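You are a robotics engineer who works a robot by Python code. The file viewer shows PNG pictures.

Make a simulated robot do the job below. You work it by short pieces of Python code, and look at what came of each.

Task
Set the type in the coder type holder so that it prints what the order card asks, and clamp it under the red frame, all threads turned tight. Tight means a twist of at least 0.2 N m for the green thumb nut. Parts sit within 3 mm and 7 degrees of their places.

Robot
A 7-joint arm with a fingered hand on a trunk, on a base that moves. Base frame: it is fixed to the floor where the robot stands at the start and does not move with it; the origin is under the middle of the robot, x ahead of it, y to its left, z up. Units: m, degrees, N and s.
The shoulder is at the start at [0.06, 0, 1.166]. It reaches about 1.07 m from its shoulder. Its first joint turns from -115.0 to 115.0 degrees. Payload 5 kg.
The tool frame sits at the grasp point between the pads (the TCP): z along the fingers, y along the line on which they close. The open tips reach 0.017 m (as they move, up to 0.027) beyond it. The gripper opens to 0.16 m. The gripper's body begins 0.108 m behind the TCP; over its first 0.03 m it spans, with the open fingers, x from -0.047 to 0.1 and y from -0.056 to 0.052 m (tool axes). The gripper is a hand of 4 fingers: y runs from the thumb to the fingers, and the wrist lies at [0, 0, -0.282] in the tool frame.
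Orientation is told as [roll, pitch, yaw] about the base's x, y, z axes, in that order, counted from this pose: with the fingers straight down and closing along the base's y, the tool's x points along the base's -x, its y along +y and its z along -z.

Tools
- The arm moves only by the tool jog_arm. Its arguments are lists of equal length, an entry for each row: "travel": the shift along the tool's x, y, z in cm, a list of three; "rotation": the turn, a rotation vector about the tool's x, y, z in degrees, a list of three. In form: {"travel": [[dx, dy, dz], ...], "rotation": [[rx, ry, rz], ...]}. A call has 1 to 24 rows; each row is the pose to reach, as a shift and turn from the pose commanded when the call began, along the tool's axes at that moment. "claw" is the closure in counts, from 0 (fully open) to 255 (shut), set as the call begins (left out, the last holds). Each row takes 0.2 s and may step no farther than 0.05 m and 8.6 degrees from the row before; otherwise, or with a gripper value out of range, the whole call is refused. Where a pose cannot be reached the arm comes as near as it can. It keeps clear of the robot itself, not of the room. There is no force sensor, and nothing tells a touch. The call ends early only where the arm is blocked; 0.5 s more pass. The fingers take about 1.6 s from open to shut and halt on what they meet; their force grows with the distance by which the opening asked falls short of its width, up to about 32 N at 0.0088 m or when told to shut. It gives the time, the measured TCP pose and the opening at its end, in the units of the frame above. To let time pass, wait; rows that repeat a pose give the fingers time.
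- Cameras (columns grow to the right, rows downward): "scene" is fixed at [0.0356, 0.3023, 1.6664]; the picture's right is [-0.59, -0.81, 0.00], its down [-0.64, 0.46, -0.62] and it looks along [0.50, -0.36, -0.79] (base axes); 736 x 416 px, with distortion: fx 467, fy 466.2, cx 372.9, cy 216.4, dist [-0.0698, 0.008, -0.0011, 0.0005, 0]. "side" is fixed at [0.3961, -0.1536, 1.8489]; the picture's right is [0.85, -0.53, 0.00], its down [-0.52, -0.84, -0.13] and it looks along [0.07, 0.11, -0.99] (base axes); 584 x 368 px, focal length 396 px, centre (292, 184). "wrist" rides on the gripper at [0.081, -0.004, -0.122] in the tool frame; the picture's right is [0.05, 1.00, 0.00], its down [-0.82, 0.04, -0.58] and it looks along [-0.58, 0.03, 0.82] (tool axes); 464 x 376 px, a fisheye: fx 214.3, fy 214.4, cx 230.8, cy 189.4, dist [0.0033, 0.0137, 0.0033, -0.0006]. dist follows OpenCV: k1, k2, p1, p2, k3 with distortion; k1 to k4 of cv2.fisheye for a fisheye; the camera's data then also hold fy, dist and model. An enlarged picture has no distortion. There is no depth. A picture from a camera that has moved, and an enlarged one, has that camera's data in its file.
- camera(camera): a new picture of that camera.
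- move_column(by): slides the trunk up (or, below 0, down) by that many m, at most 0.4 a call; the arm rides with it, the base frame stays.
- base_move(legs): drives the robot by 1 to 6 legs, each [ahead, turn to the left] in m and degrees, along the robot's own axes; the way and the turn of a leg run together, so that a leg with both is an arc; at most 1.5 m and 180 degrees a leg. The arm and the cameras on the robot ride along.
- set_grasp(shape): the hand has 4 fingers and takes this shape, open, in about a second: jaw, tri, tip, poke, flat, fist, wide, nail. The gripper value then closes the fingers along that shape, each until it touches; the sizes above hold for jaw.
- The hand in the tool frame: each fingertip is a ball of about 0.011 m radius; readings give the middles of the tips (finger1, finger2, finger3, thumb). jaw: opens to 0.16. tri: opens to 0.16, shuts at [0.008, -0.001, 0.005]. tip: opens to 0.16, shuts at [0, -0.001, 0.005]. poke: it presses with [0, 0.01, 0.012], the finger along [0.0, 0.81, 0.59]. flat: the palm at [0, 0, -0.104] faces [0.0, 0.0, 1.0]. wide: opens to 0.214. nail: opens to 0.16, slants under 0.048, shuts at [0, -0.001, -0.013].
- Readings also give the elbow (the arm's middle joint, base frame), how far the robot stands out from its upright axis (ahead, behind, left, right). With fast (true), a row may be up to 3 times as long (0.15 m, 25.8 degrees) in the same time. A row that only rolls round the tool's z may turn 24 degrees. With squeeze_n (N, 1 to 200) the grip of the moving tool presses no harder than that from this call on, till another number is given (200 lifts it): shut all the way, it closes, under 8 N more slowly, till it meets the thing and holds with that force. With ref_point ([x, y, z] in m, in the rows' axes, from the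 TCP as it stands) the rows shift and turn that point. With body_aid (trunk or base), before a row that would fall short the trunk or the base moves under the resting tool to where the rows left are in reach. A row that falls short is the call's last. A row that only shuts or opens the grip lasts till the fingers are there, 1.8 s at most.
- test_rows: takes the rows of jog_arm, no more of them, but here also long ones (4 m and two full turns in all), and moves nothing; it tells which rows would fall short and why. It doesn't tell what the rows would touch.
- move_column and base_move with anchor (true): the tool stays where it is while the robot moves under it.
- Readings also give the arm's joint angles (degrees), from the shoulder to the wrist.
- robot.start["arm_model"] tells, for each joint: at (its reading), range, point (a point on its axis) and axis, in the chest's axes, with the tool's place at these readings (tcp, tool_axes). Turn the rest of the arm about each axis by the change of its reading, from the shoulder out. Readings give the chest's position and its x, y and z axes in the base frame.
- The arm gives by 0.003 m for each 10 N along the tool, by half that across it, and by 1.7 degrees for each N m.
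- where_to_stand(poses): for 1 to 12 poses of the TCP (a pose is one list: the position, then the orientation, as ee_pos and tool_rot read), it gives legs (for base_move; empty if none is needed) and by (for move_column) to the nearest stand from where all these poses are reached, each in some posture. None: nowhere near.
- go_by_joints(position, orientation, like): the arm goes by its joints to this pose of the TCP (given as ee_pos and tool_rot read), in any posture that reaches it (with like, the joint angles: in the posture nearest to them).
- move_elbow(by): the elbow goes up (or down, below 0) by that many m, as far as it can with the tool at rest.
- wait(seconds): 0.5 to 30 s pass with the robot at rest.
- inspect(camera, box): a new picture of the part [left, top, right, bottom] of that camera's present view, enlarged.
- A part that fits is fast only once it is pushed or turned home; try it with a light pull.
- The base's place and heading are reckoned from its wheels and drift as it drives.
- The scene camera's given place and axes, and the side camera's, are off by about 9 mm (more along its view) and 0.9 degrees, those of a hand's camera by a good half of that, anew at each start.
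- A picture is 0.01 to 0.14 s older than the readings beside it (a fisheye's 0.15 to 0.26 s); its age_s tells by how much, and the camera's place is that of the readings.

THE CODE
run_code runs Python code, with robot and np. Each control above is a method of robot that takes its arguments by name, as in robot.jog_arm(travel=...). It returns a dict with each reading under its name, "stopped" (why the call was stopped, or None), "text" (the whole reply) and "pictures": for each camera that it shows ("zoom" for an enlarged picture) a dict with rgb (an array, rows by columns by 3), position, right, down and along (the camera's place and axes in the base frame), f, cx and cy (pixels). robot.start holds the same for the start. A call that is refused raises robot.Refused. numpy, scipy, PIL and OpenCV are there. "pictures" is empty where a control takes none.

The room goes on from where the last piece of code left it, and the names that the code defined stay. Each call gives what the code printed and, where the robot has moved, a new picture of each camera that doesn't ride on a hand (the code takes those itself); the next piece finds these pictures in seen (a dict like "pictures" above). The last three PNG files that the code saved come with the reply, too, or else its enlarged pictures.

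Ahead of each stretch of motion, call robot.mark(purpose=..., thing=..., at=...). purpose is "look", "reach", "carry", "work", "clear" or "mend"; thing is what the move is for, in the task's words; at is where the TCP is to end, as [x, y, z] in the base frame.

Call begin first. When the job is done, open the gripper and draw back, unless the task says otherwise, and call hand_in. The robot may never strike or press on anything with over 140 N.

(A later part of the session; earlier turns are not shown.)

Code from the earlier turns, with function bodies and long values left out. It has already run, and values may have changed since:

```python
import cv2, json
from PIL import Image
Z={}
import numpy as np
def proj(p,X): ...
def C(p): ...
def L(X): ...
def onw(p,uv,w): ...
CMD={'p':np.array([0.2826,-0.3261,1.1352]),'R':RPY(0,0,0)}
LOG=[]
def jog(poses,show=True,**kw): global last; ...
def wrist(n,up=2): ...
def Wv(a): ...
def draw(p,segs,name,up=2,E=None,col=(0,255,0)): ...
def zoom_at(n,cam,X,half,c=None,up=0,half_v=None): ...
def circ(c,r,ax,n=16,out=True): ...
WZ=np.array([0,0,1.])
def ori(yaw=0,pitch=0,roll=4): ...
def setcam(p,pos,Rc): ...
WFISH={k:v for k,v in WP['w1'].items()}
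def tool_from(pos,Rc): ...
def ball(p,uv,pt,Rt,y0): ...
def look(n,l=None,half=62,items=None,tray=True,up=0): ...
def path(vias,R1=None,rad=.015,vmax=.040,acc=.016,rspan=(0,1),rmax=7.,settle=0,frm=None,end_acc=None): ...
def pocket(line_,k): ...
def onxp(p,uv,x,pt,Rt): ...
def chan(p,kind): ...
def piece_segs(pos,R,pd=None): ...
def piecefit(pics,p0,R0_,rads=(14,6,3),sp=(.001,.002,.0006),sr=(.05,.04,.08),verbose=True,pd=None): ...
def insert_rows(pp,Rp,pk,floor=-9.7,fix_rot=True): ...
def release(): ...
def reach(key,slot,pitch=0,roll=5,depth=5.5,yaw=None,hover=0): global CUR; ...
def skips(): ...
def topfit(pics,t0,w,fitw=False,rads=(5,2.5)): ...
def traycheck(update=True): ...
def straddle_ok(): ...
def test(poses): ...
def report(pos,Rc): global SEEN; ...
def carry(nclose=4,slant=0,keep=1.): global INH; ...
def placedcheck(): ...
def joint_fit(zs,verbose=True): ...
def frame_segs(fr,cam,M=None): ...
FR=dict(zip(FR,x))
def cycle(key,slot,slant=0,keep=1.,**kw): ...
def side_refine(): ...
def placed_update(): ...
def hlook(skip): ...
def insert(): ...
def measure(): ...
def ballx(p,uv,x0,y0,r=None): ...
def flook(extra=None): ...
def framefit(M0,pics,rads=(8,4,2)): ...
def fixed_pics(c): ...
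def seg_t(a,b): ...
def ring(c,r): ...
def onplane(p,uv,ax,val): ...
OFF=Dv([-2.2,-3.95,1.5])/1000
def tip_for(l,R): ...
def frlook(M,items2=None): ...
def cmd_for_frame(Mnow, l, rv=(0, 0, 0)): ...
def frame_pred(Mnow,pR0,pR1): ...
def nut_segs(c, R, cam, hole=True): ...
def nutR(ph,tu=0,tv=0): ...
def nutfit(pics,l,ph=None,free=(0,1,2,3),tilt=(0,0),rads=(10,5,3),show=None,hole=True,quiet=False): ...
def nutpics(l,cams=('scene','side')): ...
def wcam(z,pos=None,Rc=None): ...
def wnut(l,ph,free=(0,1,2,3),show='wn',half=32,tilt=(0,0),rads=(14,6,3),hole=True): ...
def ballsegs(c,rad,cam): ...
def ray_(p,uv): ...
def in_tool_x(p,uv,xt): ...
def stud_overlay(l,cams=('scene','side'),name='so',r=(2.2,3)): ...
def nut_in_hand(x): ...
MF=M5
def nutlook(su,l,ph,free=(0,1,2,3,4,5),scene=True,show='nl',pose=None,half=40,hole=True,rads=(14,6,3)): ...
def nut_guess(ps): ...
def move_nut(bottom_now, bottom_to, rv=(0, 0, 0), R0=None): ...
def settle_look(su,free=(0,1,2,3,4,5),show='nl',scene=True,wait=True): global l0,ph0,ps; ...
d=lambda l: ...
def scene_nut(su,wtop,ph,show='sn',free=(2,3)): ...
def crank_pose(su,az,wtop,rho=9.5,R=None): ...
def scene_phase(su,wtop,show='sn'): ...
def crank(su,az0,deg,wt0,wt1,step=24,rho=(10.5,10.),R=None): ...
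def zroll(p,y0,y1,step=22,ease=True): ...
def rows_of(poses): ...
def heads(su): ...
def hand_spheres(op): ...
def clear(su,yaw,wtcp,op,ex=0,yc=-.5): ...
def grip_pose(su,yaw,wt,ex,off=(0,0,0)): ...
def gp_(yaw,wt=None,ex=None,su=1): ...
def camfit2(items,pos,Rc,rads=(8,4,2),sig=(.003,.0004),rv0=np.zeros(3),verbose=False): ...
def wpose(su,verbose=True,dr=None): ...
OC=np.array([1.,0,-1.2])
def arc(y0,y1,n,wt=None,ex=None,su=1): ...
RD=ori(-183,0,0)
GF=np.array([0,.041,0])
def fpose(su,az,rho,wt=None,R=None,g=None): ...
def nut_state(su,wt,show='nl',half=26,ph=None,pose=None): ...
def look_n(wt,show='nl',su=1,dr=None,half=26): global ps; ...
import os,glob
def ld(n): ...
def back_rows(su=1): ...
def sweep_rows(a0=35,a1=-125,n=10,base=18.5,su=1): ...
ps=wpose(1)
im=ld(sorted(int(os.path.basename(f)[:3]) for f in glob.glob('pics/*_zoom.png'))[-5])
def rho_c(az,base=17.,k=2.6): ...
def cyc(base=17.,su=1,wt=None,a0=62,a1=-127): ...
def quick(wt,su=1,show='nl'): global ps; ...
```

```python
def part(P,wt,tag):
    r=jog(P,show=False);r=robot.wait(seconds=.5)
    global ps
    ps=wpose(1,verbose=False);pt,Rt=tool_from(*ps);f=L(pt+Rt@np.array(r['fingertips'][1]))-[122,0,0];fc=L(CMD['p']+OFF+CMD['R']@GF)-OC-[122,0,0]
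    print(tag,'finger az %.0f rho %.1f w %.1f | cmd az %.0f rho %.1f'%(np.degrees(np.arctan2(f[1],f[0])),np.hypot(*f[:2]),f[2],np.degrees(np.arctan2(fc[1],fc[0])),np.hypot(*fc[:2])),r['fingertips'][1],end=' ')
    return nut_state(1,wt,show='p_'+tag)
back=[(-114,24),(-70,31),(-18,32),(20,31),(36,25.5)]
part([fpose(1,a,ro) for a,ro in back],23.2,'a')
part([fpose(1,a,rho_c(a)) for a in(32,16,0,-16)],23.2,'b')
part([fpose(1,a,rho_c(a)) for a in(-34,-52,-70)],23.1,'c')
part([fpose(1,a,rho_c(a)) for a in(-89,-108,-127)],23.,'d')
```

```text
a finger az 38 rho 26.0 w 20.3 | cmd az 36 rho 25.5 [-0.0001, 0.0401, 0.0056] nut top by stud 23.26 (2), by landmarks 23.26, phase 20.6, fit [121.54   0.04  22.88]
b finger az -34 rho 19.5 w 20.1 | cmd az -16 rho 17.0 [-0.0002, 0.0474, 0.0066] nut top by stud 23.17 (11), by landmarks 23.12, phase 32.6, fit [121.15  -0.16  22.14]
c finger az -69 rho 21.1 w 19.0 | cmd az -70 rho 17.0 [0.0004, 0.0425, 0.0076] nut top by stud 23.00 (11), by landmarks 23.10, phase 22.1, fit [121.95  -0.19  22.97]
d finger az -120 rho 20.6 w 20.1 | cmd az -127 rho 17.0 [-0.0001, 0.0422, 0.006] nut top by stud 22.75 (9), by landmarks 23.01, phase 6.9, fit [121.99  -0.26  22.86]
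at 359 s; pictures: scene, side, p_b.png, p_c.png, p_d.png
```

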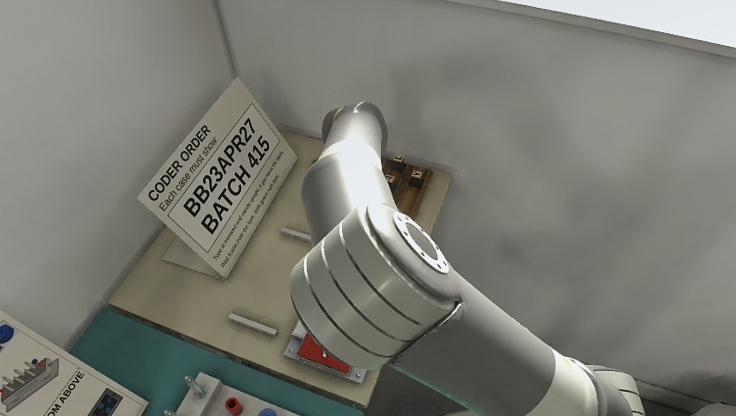

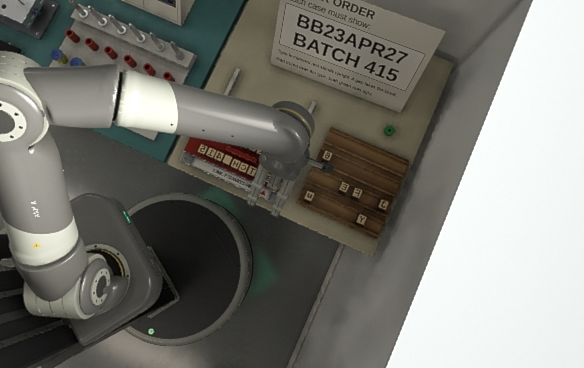

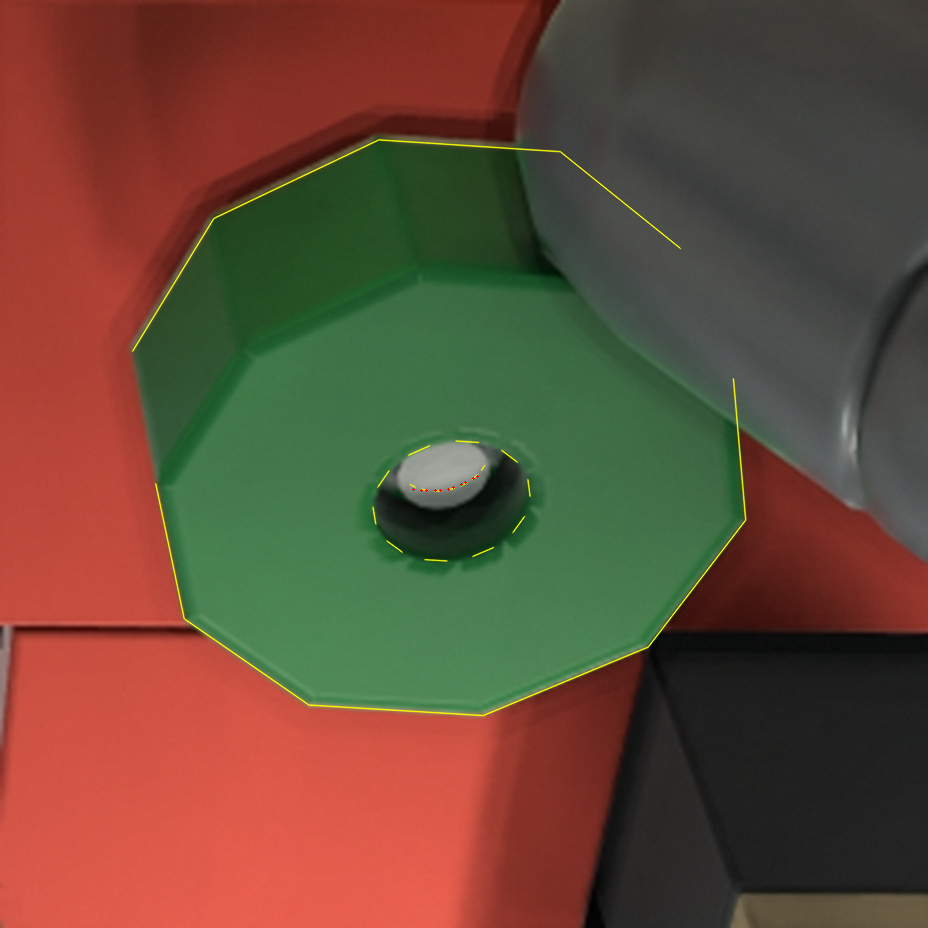

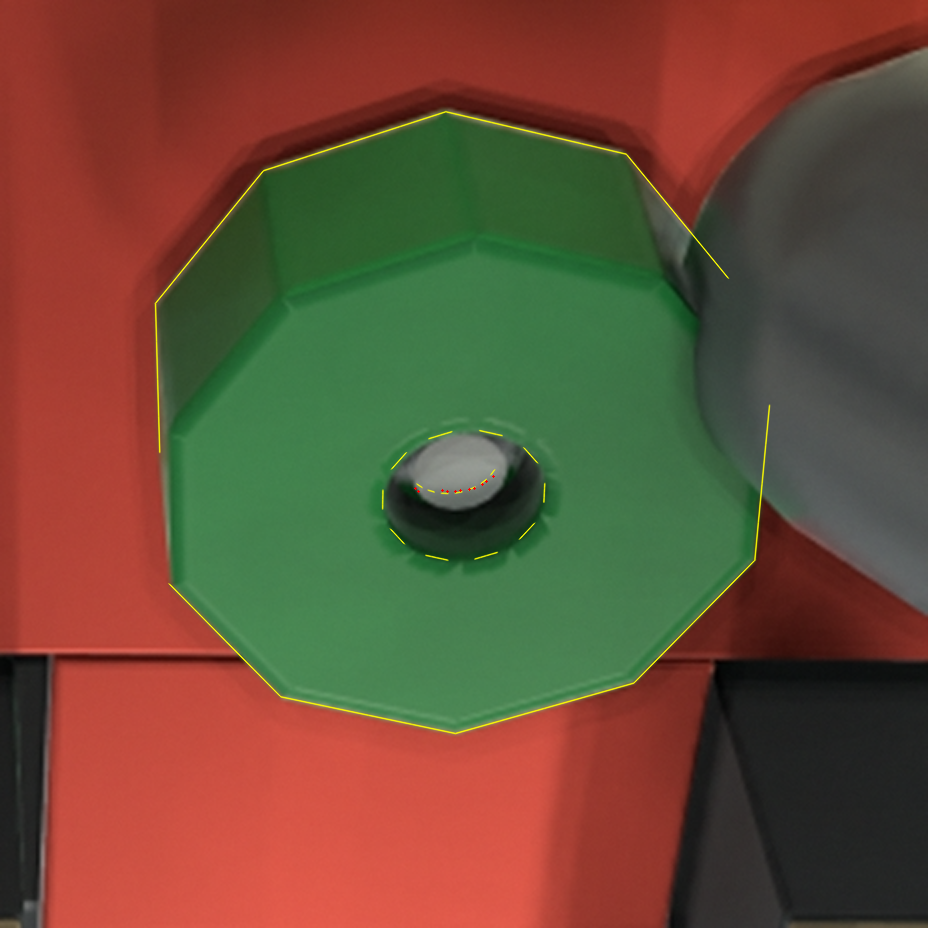

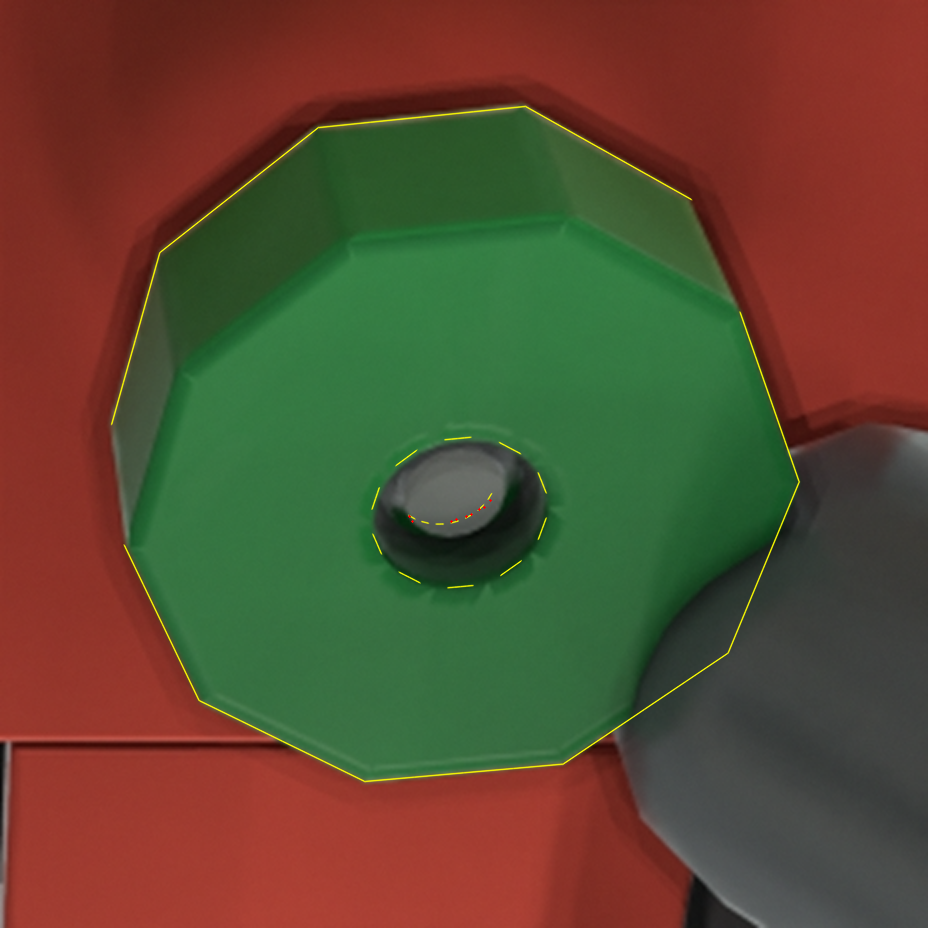

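```python
def axis_p(su,wt): return Wv(np.array([su*122,0,wt])+OC)-OFF
p1,_=fpose(1,-116,24,30);p2,_=fpose(1,-110,26,42);p3=p2.copy();p3[2]=axis_p(1,47)[2];p3[:2]=.7*p3[:2]+.3*axis_p(1,47)[:2]
YA,YB=108,-156
pa=axis_p(1,46)
P2=[(pa,RD)]+zroll(pa,-183,YA,step=23)
print(test([(p1,RD),(p2,RD),(p3,RD)]+P2))
r=jog([(p1,RD),(p2,RD),(p3,RD)],show=False)
r=jog(P2,claw=250);print(r['fingertips'],r['elbow'])
r=robot.wait(seconds=.5);print(r['fingertips'],r['gripper_width'])
ps=wpose(1,dr='cf');s=nut_state(1,22.5)
w=wrist('w_n1')
```

```text
every row is in reach
t 363.7 stop None L [126.1   3.8  45.5] err [ 0.9 -0.2  2.2] rot [0.1 0.2 0.2] w 0.004 j [-4.2, 17.2, -6.9, 113.2, -12.9, 58.2, -161.6]
[[0.0307, 0.1245, -0.014], [0.0, 0.0127, 0.0056], [-0.0297, 0.1217, -0.0122], [0.0003, -0.0134, 0.0037]] [0.1416, 0.0053, 1.4323]
[[0.0306, 0.1243, -0.0149], [0.0, 0.0127, 0.0056], [-0.0297, 0.1251, -0.0151], [0.0003, -0.0134, 0.0037]] 0.004
camfit n 229 inl 160 med 0.25
pinch at [122.94   0.08  40.69] seen-cmd [-2.36 -3.9   2.59] rot [ 0.07 -0.27 -0.16]
nut top by stud 21.71 (14), by landmarks 21.79, phase 7.3, fit [122.    -0.48  22.58]
at 364 s; pictures: scene, side, cf.png, nl.png, w_n1.png
```

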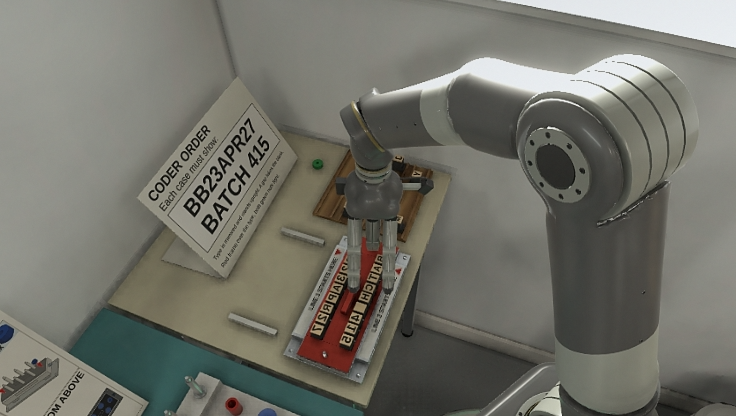

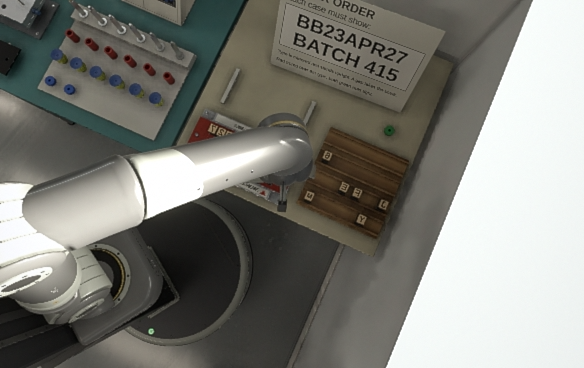

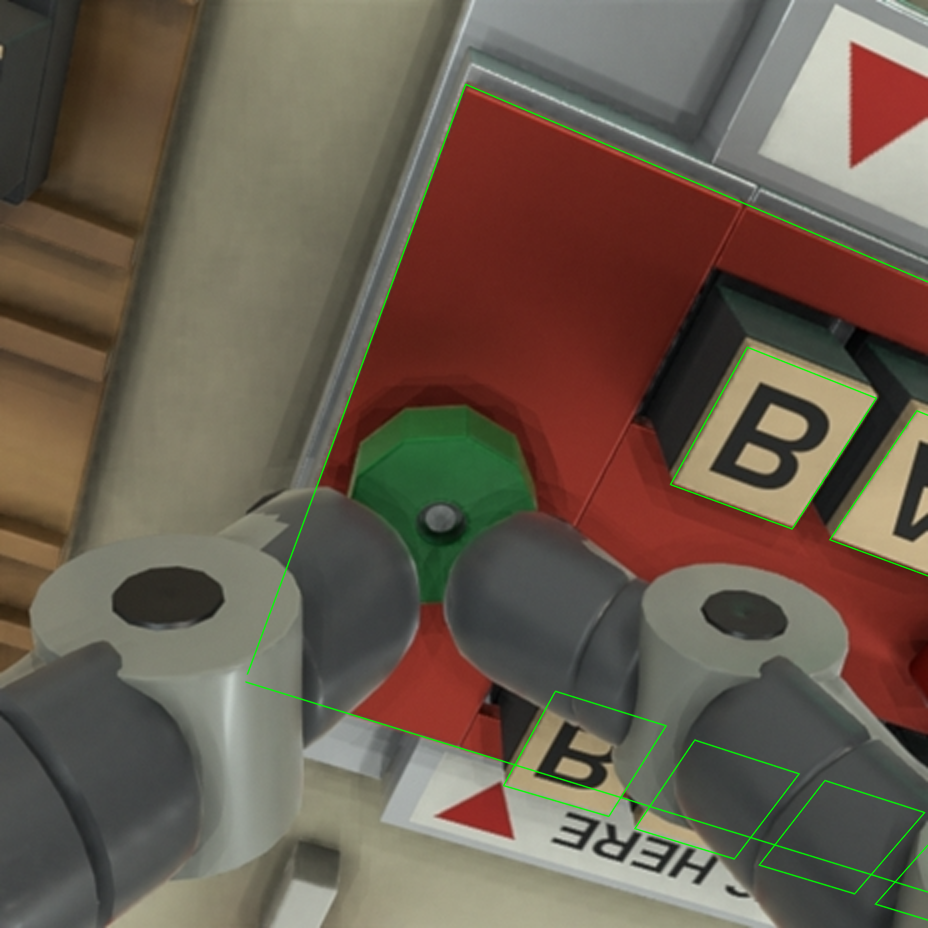

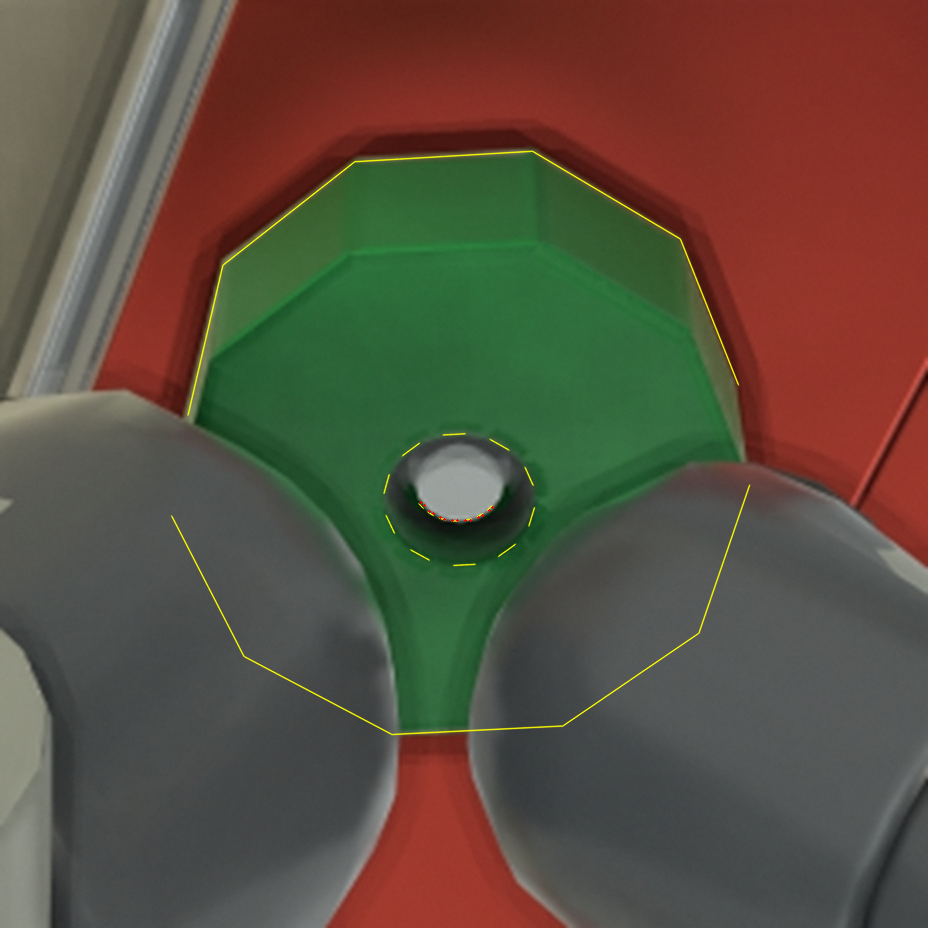

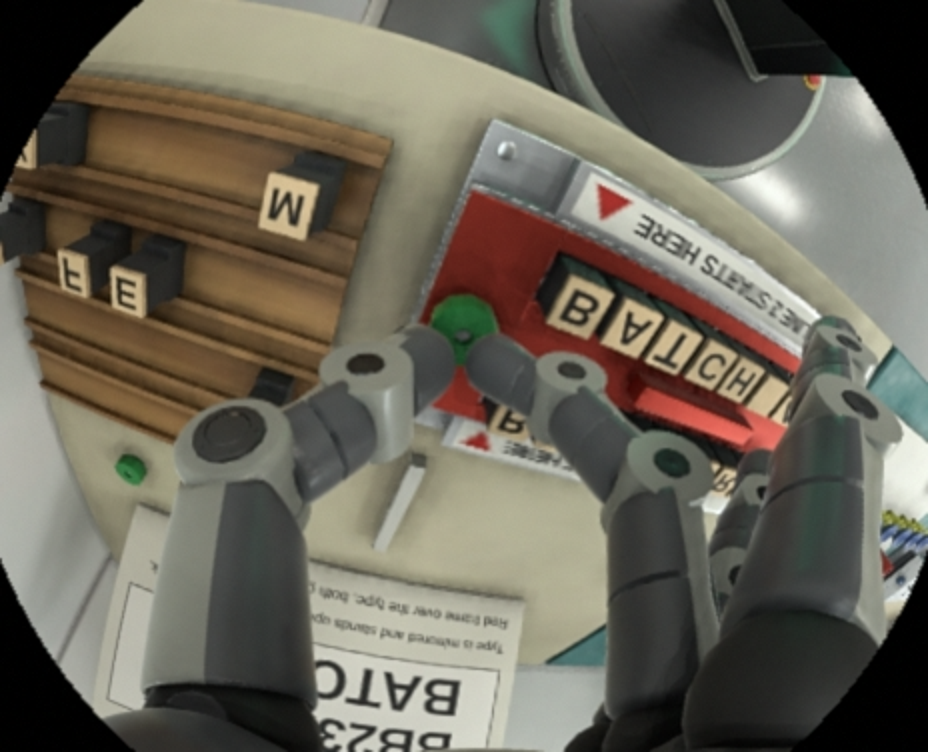

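```python
OC=np.array([.2,.2,-1.1]);RA=ori(YA,0,0)
r=jog([(axis_p(1,40),RA),(axis_p(1,35),RA)]);print(r['fingertips'])
r=robot.wait(seconds=.7);print(r['fingertips'],r['gripper_width'])
ps=wpose(1);print('true TCP',L(tool_from(*ps)[0]).round(2));s=nut_state(1,21.8)
```

```text
t 364.9 stop None L [123.1   3.8  37.8] err [-1.3 -0.3  5.4] rot [ 0.1 -0.1 -0.1] w 0.0049 j [-4.3, 17.9, -6.8, 113.6, -12.3, 57.0, -160.8]
[[0.0306, 0.1243, -0.0149], [0.0006, 0.0104, 0.0043], [-0.0297, 0.1251, -0.0151], [0.0003, -0.0134, 0.0037]]
[[0.0306, 0.1243, -0.0149], [0.0006, 0.0104, 0.0043], [-0.0297, 0.1251, -0.0151], [0.0003, -0.0134, 0.0037]] 0.0048
camfit n 114 inl 97 med 0.14
pinch at [120.96   1.4   28.58] seen-cmd [-3.54 -2.78  1.38] rot [ 0.1  -0.3  -0.24]
true TCP [120.83   1.36  33.78]
nut top by stud 18.23 (3), by landmarks 18.23, phase 10.2, fit [121.89  -0.48  18.94]
at 366 s; pictures: scene, side, nl.png
```

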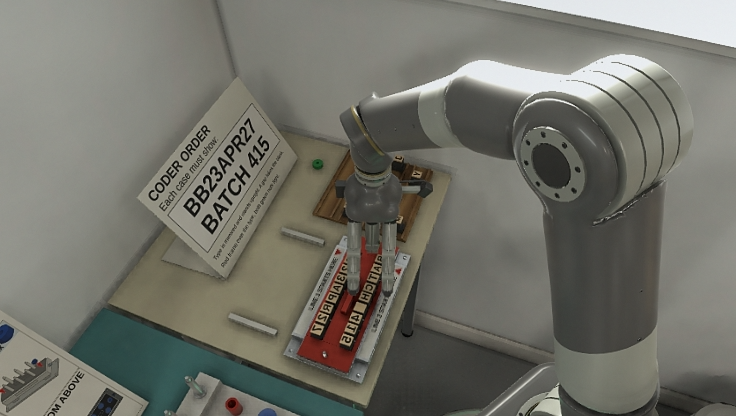

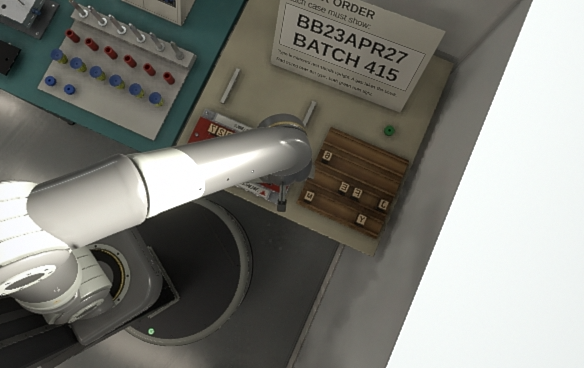

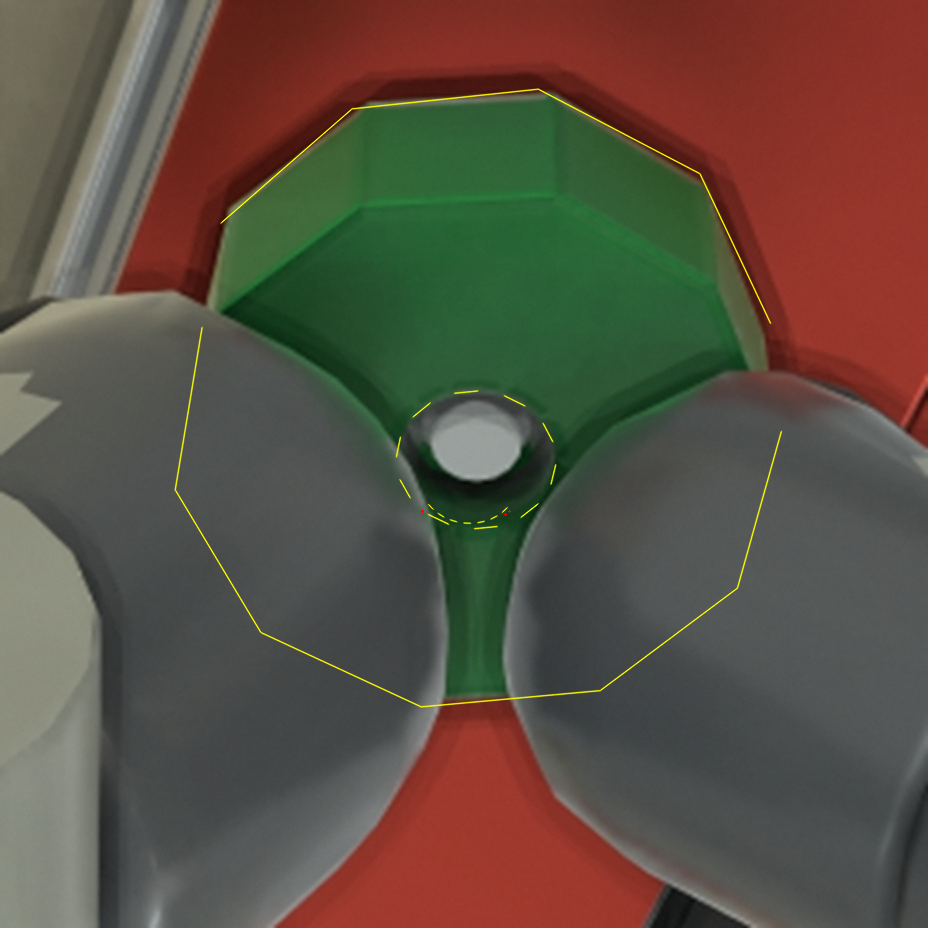

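```python
_wp=wpose
def wpose(su,verbose=True,dr=None,rr=None):
    global OC
    rr=rr or RLAST;oc=OC.copy()
    OC=-(L(rr['ee_pos'])-L(CMD['p'])-np.array([0,0,1.8]))+np.array([.2,.2,-1.1])
    try: return _wp(su,verbose,dr)
    finally: OC=oc
def look_n(wt,show='nl',su=1,dr=None,half=26):
    global ps,RLAST
    RLAST=robot.wait(seconds=.5);print(RLAST['fingertips'])
    ps=wpose(su,dr=dr);print('true TCP',L(tool_from(*ps)[0]).round(2));return nut_state(su,wt,show,half)
pp_=axis_p(1,34.4)
r=jog([(pp_,RA)]+zroll(pp_,YA,YB,step=24.01)) if abs(YA-YB)/11<=24 else None
s=look_n(21.)
```

```text
t 368.7 stop None L [126.1   4.7  38.9] err [1.7 0.6 7.1] rot [ 0.1  0.1 -0.1] w 0.003 j [-52.0, 35.2, -67.6, 113.5, 20.0, 68.1, 69.6]
[[0.0306, 0.1243, -0.0149], [-0.0003, 0.0121, 0.0062], [-0.0297, 0.1251, -0.0151], [0.0003, -0.0134, 0.0037]]
camfit n 309 inl 250 med 0.26
pinch at [121.84   0.67  33.55] seen-cmd [-2.52 -3.57  6.95] rot [ 0.11 -0.35 -0.09]
true TCP [121.85   0.57  38.75]
nut top by stud 21.18 (14), by landmarks 22.10, phase 7.5, fit [122.17   0.06  22.41]
at 369 s; pictures: scene, side, nl.png
```

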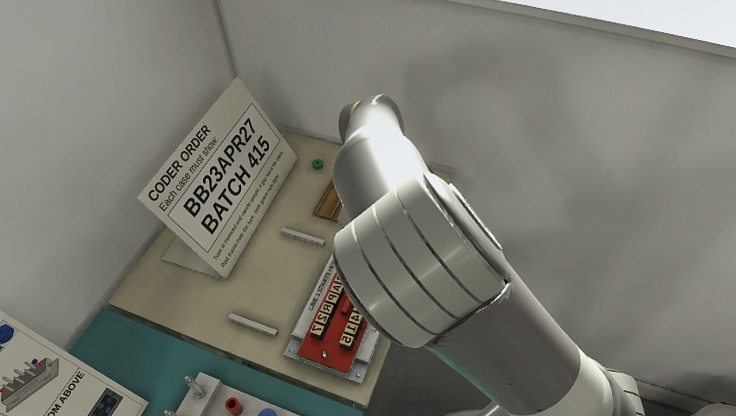

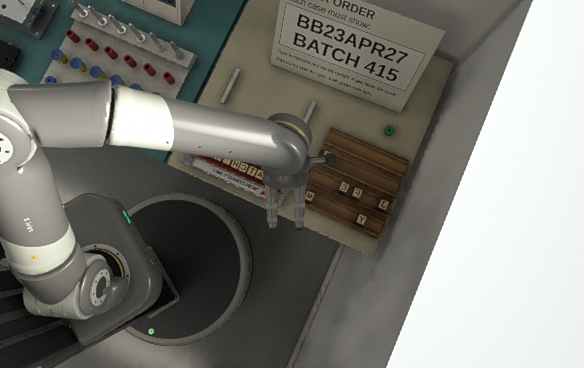

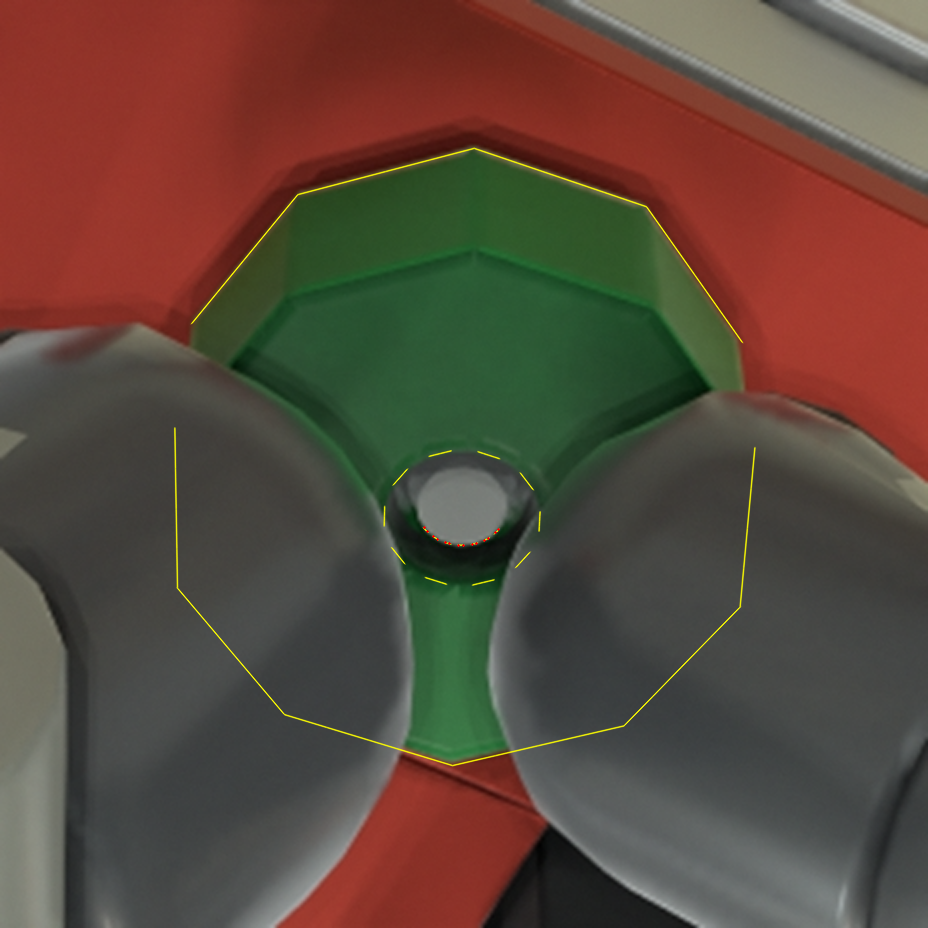

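```python
def spin(su,top,ya=None,yb=None,give=4.6,**kw):
    ya=YA if ya is None else ya;yb=YB if yb is None else yb
    pu,pd=axis_p(su,top+20.8),axis_p(su,top-.3+17.7-give)
    P=[(pu,ori(yb,0,0))]+zroll(pu,yb,ya,step=24.01)+[(pd,ori(ya,0,0))]+zroll(pd,ya,yb,step=24.01)
    r=jog(P,show=False,**kw);sp=min(r['fingertips'][0][1],r['fingertips'][2][1])
    print(r['clock'],r['stopped'],(L(r['ee_pos'])-L(CMD['p'])).round(1),'spare',sp,r['fingertips'][1],r['fingertips'][3],r['joint angles'])
    return r['stopped'] is None and sp>.112
top=21.1
for i in range(3):
    ok=spin(1,top);top-=.66
    if not ok: break
s=look_n(top+.6)
```

```text
374.6 None [1.7 0.3 6.1] spare 0.1243 [-0.0001, 0.0107, 0.0069] [0.0003, -0.0134, 0.0037] [-52.3, 35.9, -68.4, 113.4, 20.5, 68.9, 68.4]
380.0 None [ 2.  -0.2  4.5] spare 0.1243 [-0.0001, 0.0107, 0.0069] [0.0003, -0.0134, 0.0037] [-53.4, 37.4, -70.2, 113.7, 22.0, 69.7, 66.8]
385.4 None [2.2 1.5 6.3] spare 0.1243 [-0.0001, 0.0107, 0.0069] [0.0003, -0.0134, 0.0037] [-53.8, 38.1, -70.9, 113.8, 23.2, 69.9, 65.8]
[[0.0306, 0.1243, -0.0149], [0.0, 0.0115, 0.0063], [-0.0297, 0.1251, -0.0151], [0.0003, -0.0134, 0.0037]]
camfit n 273 inl 217 med 0.2
pinch at [122.11   0.92  30.59] seen-cmd [-2.25 -3.32  5.81] rot [ 0.12 -0.31  0.31]
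true TCP [122.13   0.81  35.79]
nut top by stud 20.86 (4), by landmarks 20.53, phase 10.4, fit [121.23  -0.29  19.17]
at 386 s; pictures: scene, side, nl.png
```

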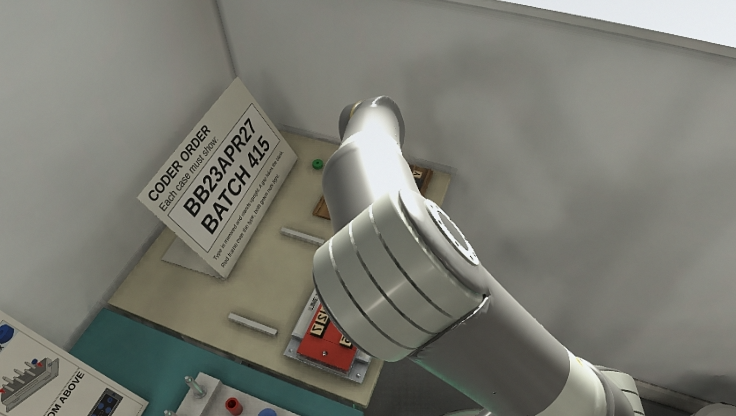

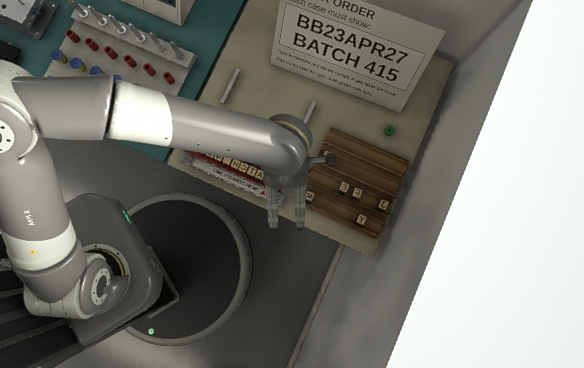

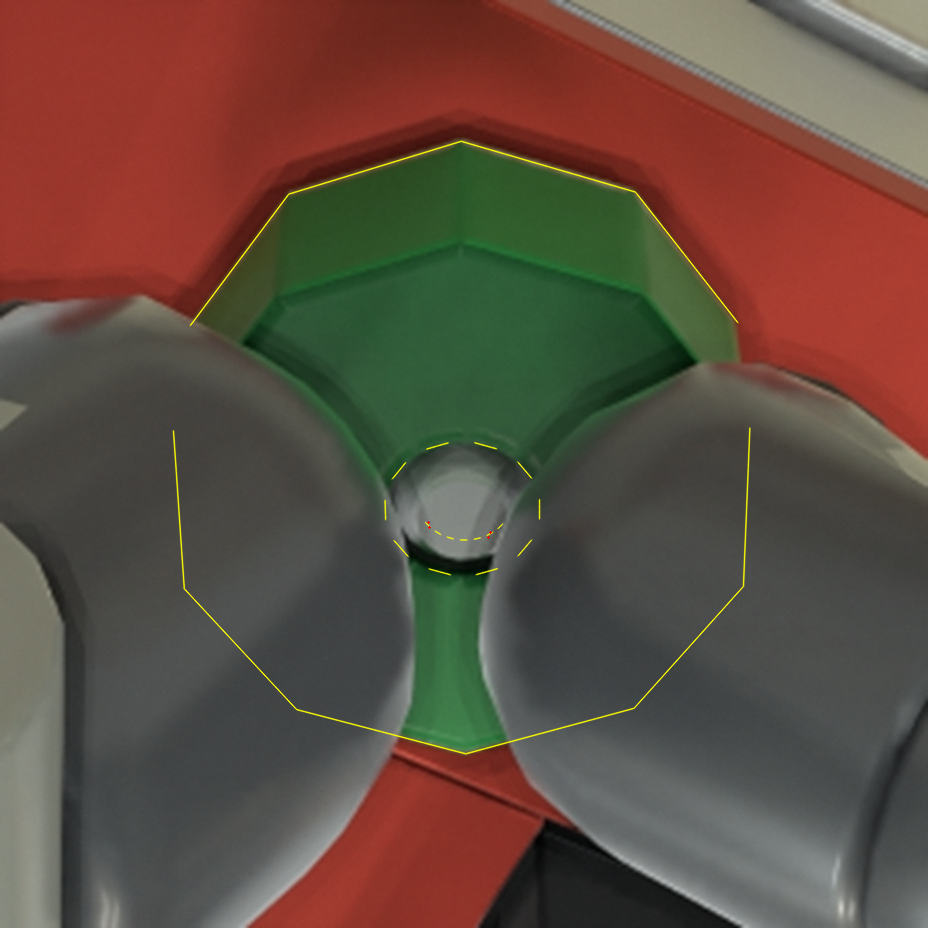

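```python
YA,YB=84,-156
def spin(su,top,ya=None,yb=None,zc=12.,**kw):
    ya=YA if ya is None else ya;yb=YB if yb is None else yb
    pu,pd=axis_p(su,top+21),axis_p(su,top-.3+zc);p0=CMD['p'].copy()
    P=[(p0+(pu-p0)*.75,ori(yb,0,0)),(pu,ori(yb,0,0))]+zroll(pu,yb,ya,step=24.01)+[(pu+(pd-pu)*.8,ori(ya,0,0)),(pd,ori(ya,0,0))]+zroll(pd,ya,yb,step=24.01)
    r=jog(P,show=False,**kw);sp=min(r['fingertips'][0][1],r['fingertips'][2][1])
    print(r['clock'],r['stopped'],(L(r['ee_pos'])-L(CMD['p'])).round(1),'spare',sp,r['fingertips'][1],r['fingertips'][3],r['joint angles'])
    return r['stopped'] is None and sp>.112
top=19.6
for i in range(3):
    ok=spin(1,top);top-=.62
    if not ok: break
s=look_n(top+.9)
```

```text
391.1 None [2.1 1.9 7.3] spare 0.1243 [0.0001, 0.0109, 0.0051] [0.0003, -0.0134, 0.0037] [-54.6, 40.0, -72.6, 113.5, 24.3, 71.5, 63.9]
396.5 None [1.7 0.6 7.1] spare 0.1243 [0.0001, 0.0109, 0.0051] [0.0003, -0.0134, 0.0037] [-55.0, 40.8, -73.5, 113.7, 25.2, 72.1, 62.7]
401.9 None [4. 1. 9.] spare 0.1243 [0.0001, 0.0109, 0.0051] [0.0003, -0.0134, 0.0037] [-55.0, 41.2, -73.9, 113.7, 25.8, 72.5, 61.9]
[[0.0306, 0.1243, -0.0149], [0.0001, 0.0109, 0.0051], [-0.0297, 0.1251, -0.0151], [0.0003, -0.0134, 0.0037]]
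camfit n 247 inl 180 med 0.25
pinch at [123.1    0.77  29.41] seen-cmd [-1.26 -3.47  7.15] rot [ 0.09 -0.3   0.27]
true TCP [123.11   0.67  34.61]
nut top by stud 19.85 (2), by landmarks 20.69, phase 3.9, fit [120.85  -0.83  18.42]
at 402 s; pictures: scene, side, nl.png
```

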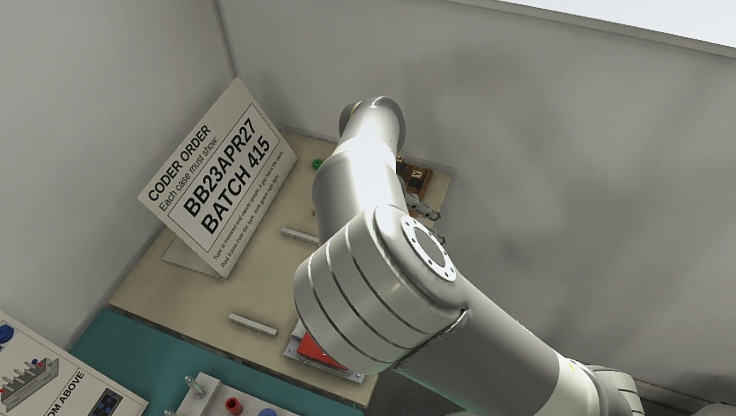

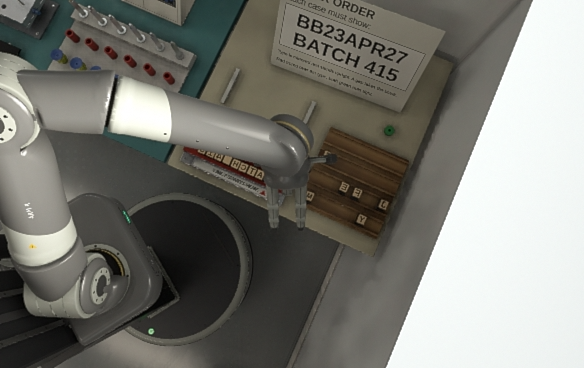

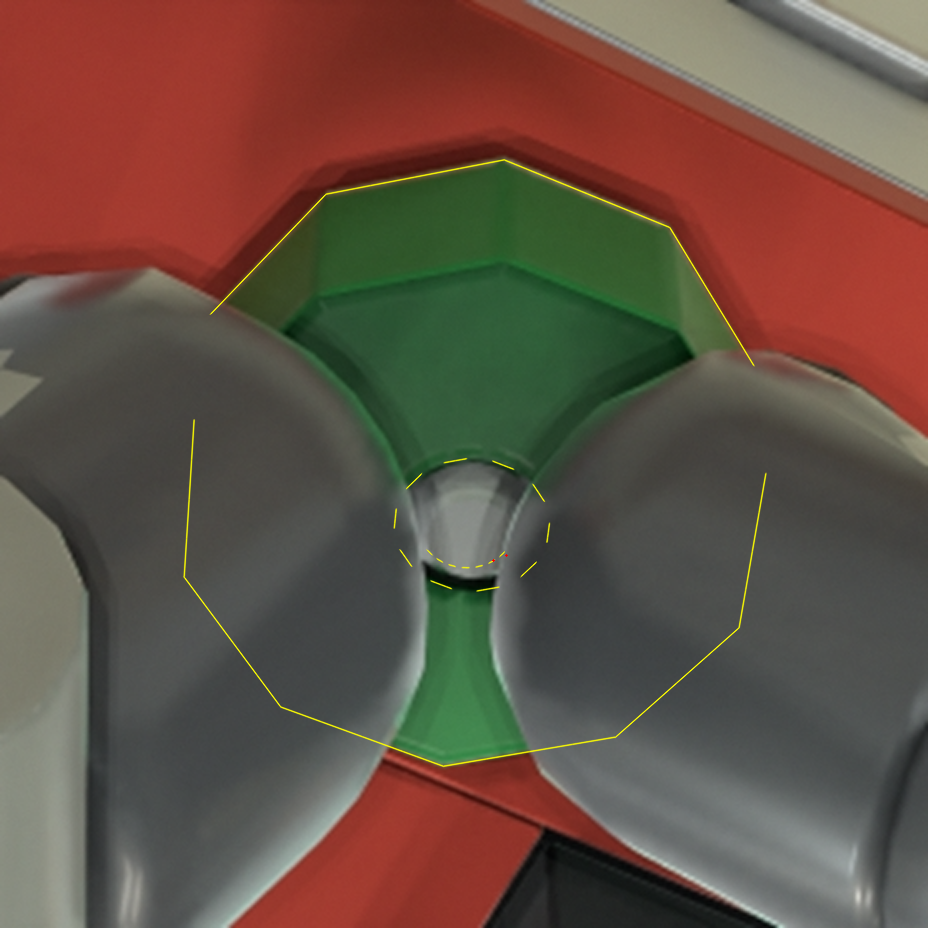

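```python
s0=s
pq=axis_p(1,32.8)
r=jog([(pq,ori(-156,0,0))]+zroll(pq,-156,-180,step=6))
s=look_n(20.5)
```

```text
t 403.8 stop None L [127.4   4.3  37.1] err [3.  0.2 6.9] rot [0.3 0.6 0.3] w 0.0019 j [-57.4, 47.6, -79.9, 113.4, 29.3, 78.8, 79.6]
[[0.0306, 0.1243, -0.0149], [0.0002, 0.0141, 0.0075], [-0.0297, 0.1251, -0.0151], [0.0006, -0.0142, 0.0049]]
camfit n 301 inl 184 med 0.42
pinch at [122.45  -0.14  30.99] seen-cmd [-1.95 -4.39  5.99] rot [ 0.09 -0.32 -0.22]
true TCP [122.42  -0.24  36.19]
nut top by stud 20.94 (3), by landmarks 20.94, phase 32.1, fit [120.09  -0.82  17.72]
at 404 s; pictures: scene, side, nl.png
```

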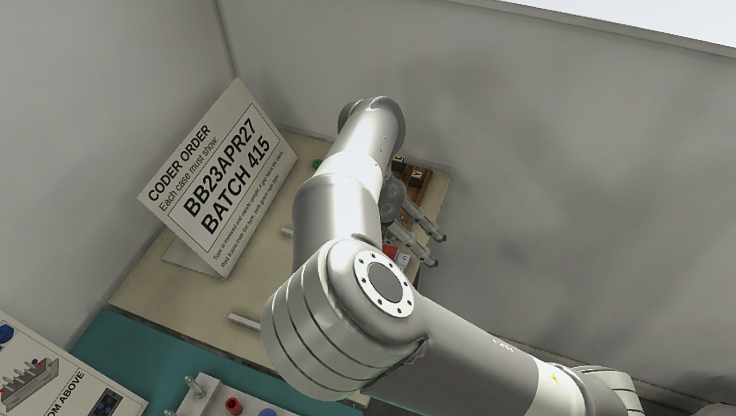

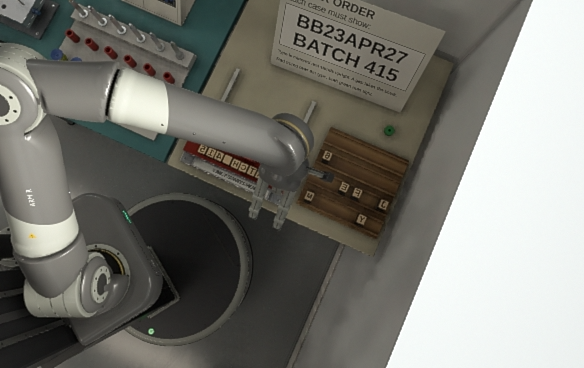

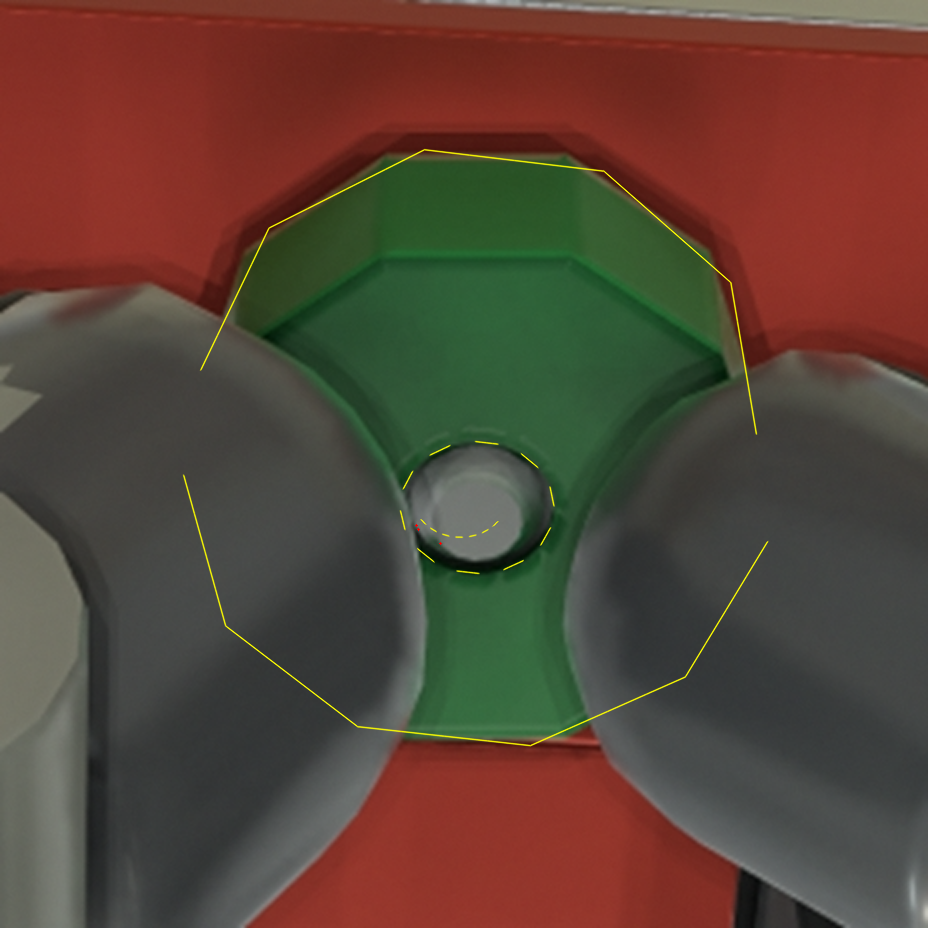

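```python
p=C(Z['rb']);t=onw(p,np.array([[385,229.]]),-8.2);print('rest corner',t)
for wq in(-17,-18,-20,-22,-23): print(wq,proj(p,Wv([t[0],t[1],wq]))[0].round(1))
z=zoom_at('n2c','scene',Wv([311.5,212.7,-14]),7,half_v=5,up=1)
z=zoom_at('rb2','scene',Wv([-108,205,-14]),9,half_v=6,up=1);p=C(z)
z=zoom_at('n2d','side',Wv([311.5,212.7,-14]),8,half_v=6,up=1)
```

```text
rest corner [102.7 104.5  -8.2]
-17 [390.2 263.6]
-18 [390.8 267.5]
-20 [392.  275.3]
-22 [393.2 283.1]
-23 [393.8 287. ]
at 404 s; pictures: n2c.png, rb2.png, n2d.png
```

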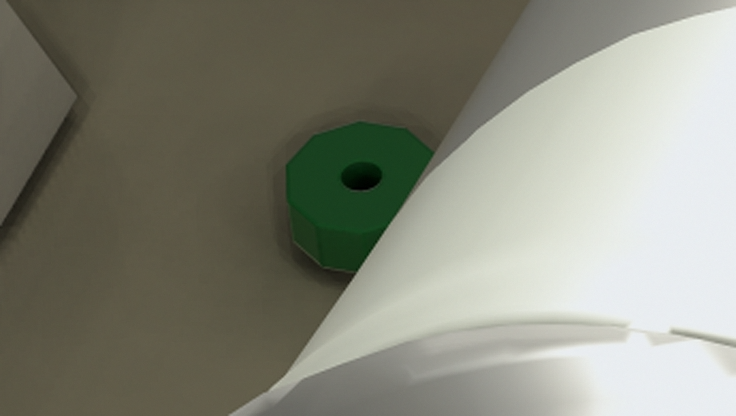

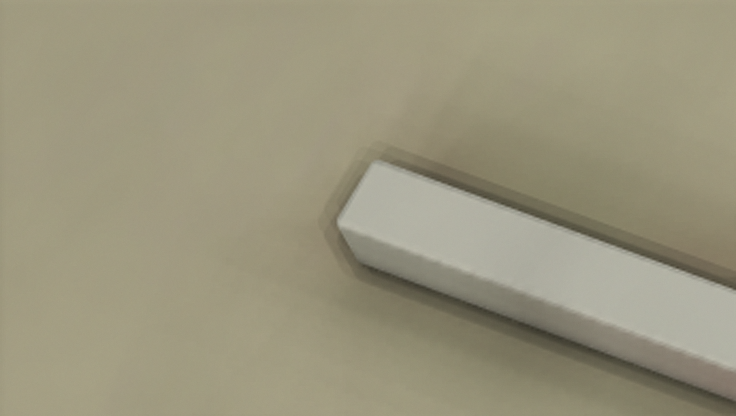

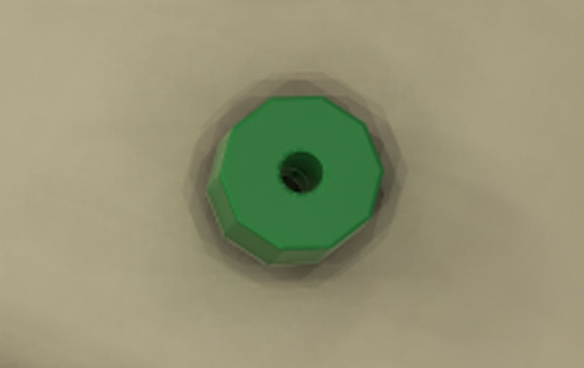

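```python
pics=fixed_pics(Wv([0,0,7]))
for i,(p_,z_) in enumerate(pics): draw(dict(p_,rgb=z_['rgb']),[frame_segs(FR,p_['position'],MF)[:2]],'fr%d'%i if i in(0,2,3) else None,up=1)
M6=framefit(MF,pics)
```

```text
frame centre [-1.73  0.03  8.27] rot [-0.08  0.01  0.24] holes [array([-123.7,   -0.5,    8.3]), array([120.3,   0.5,   8.3])] n [0, 9, 46, 35] med 0.16
at 404 s; pictures: fr0.png, fr2.png, fr3.png
```

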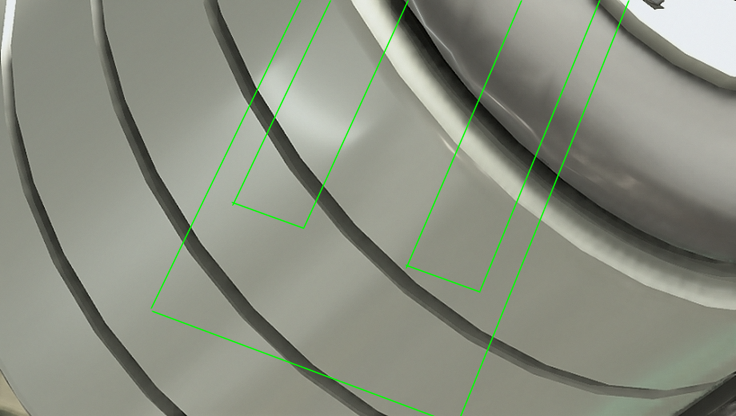

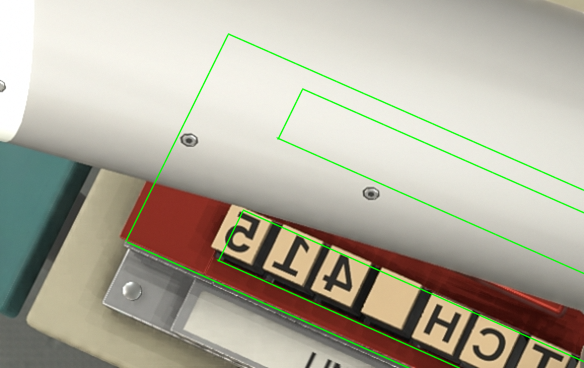

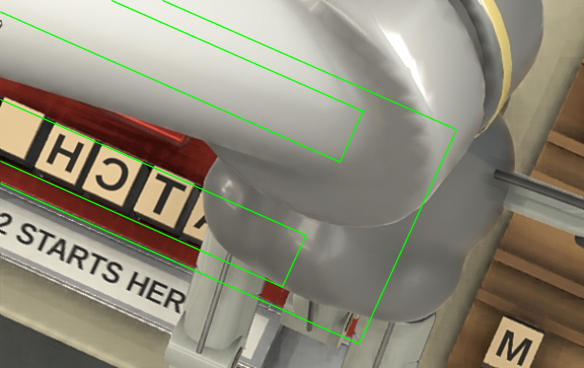

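```python
w=wrist('w_n1');q=setcam(WFISH,*ps)
print(proj(q,Wv([[-122,0,6],[0,0,6]])))
z=zoom_at('far','wrist',Wv([-110,0,8]),34,c=q,up=0);p_=setcam(z,*ps)
A,_,_=circ(Wv([-122,0,20]),.002,WZ,n=24);A2,_,_=circ(Wv([-122,0,6]),.004,WZ,n=24)
draw(p_,[frame_segs(FR,ps[0],MF)[:2],(A,np.roll(A,-1,0)),(A2,np.roll(A2,-1,0))],'far',up=2);
```

```text
[[221.6734 306.2854]
 [224.2225 262.4171]]
at 404 s; pictures: w_n1.png, far.png
```

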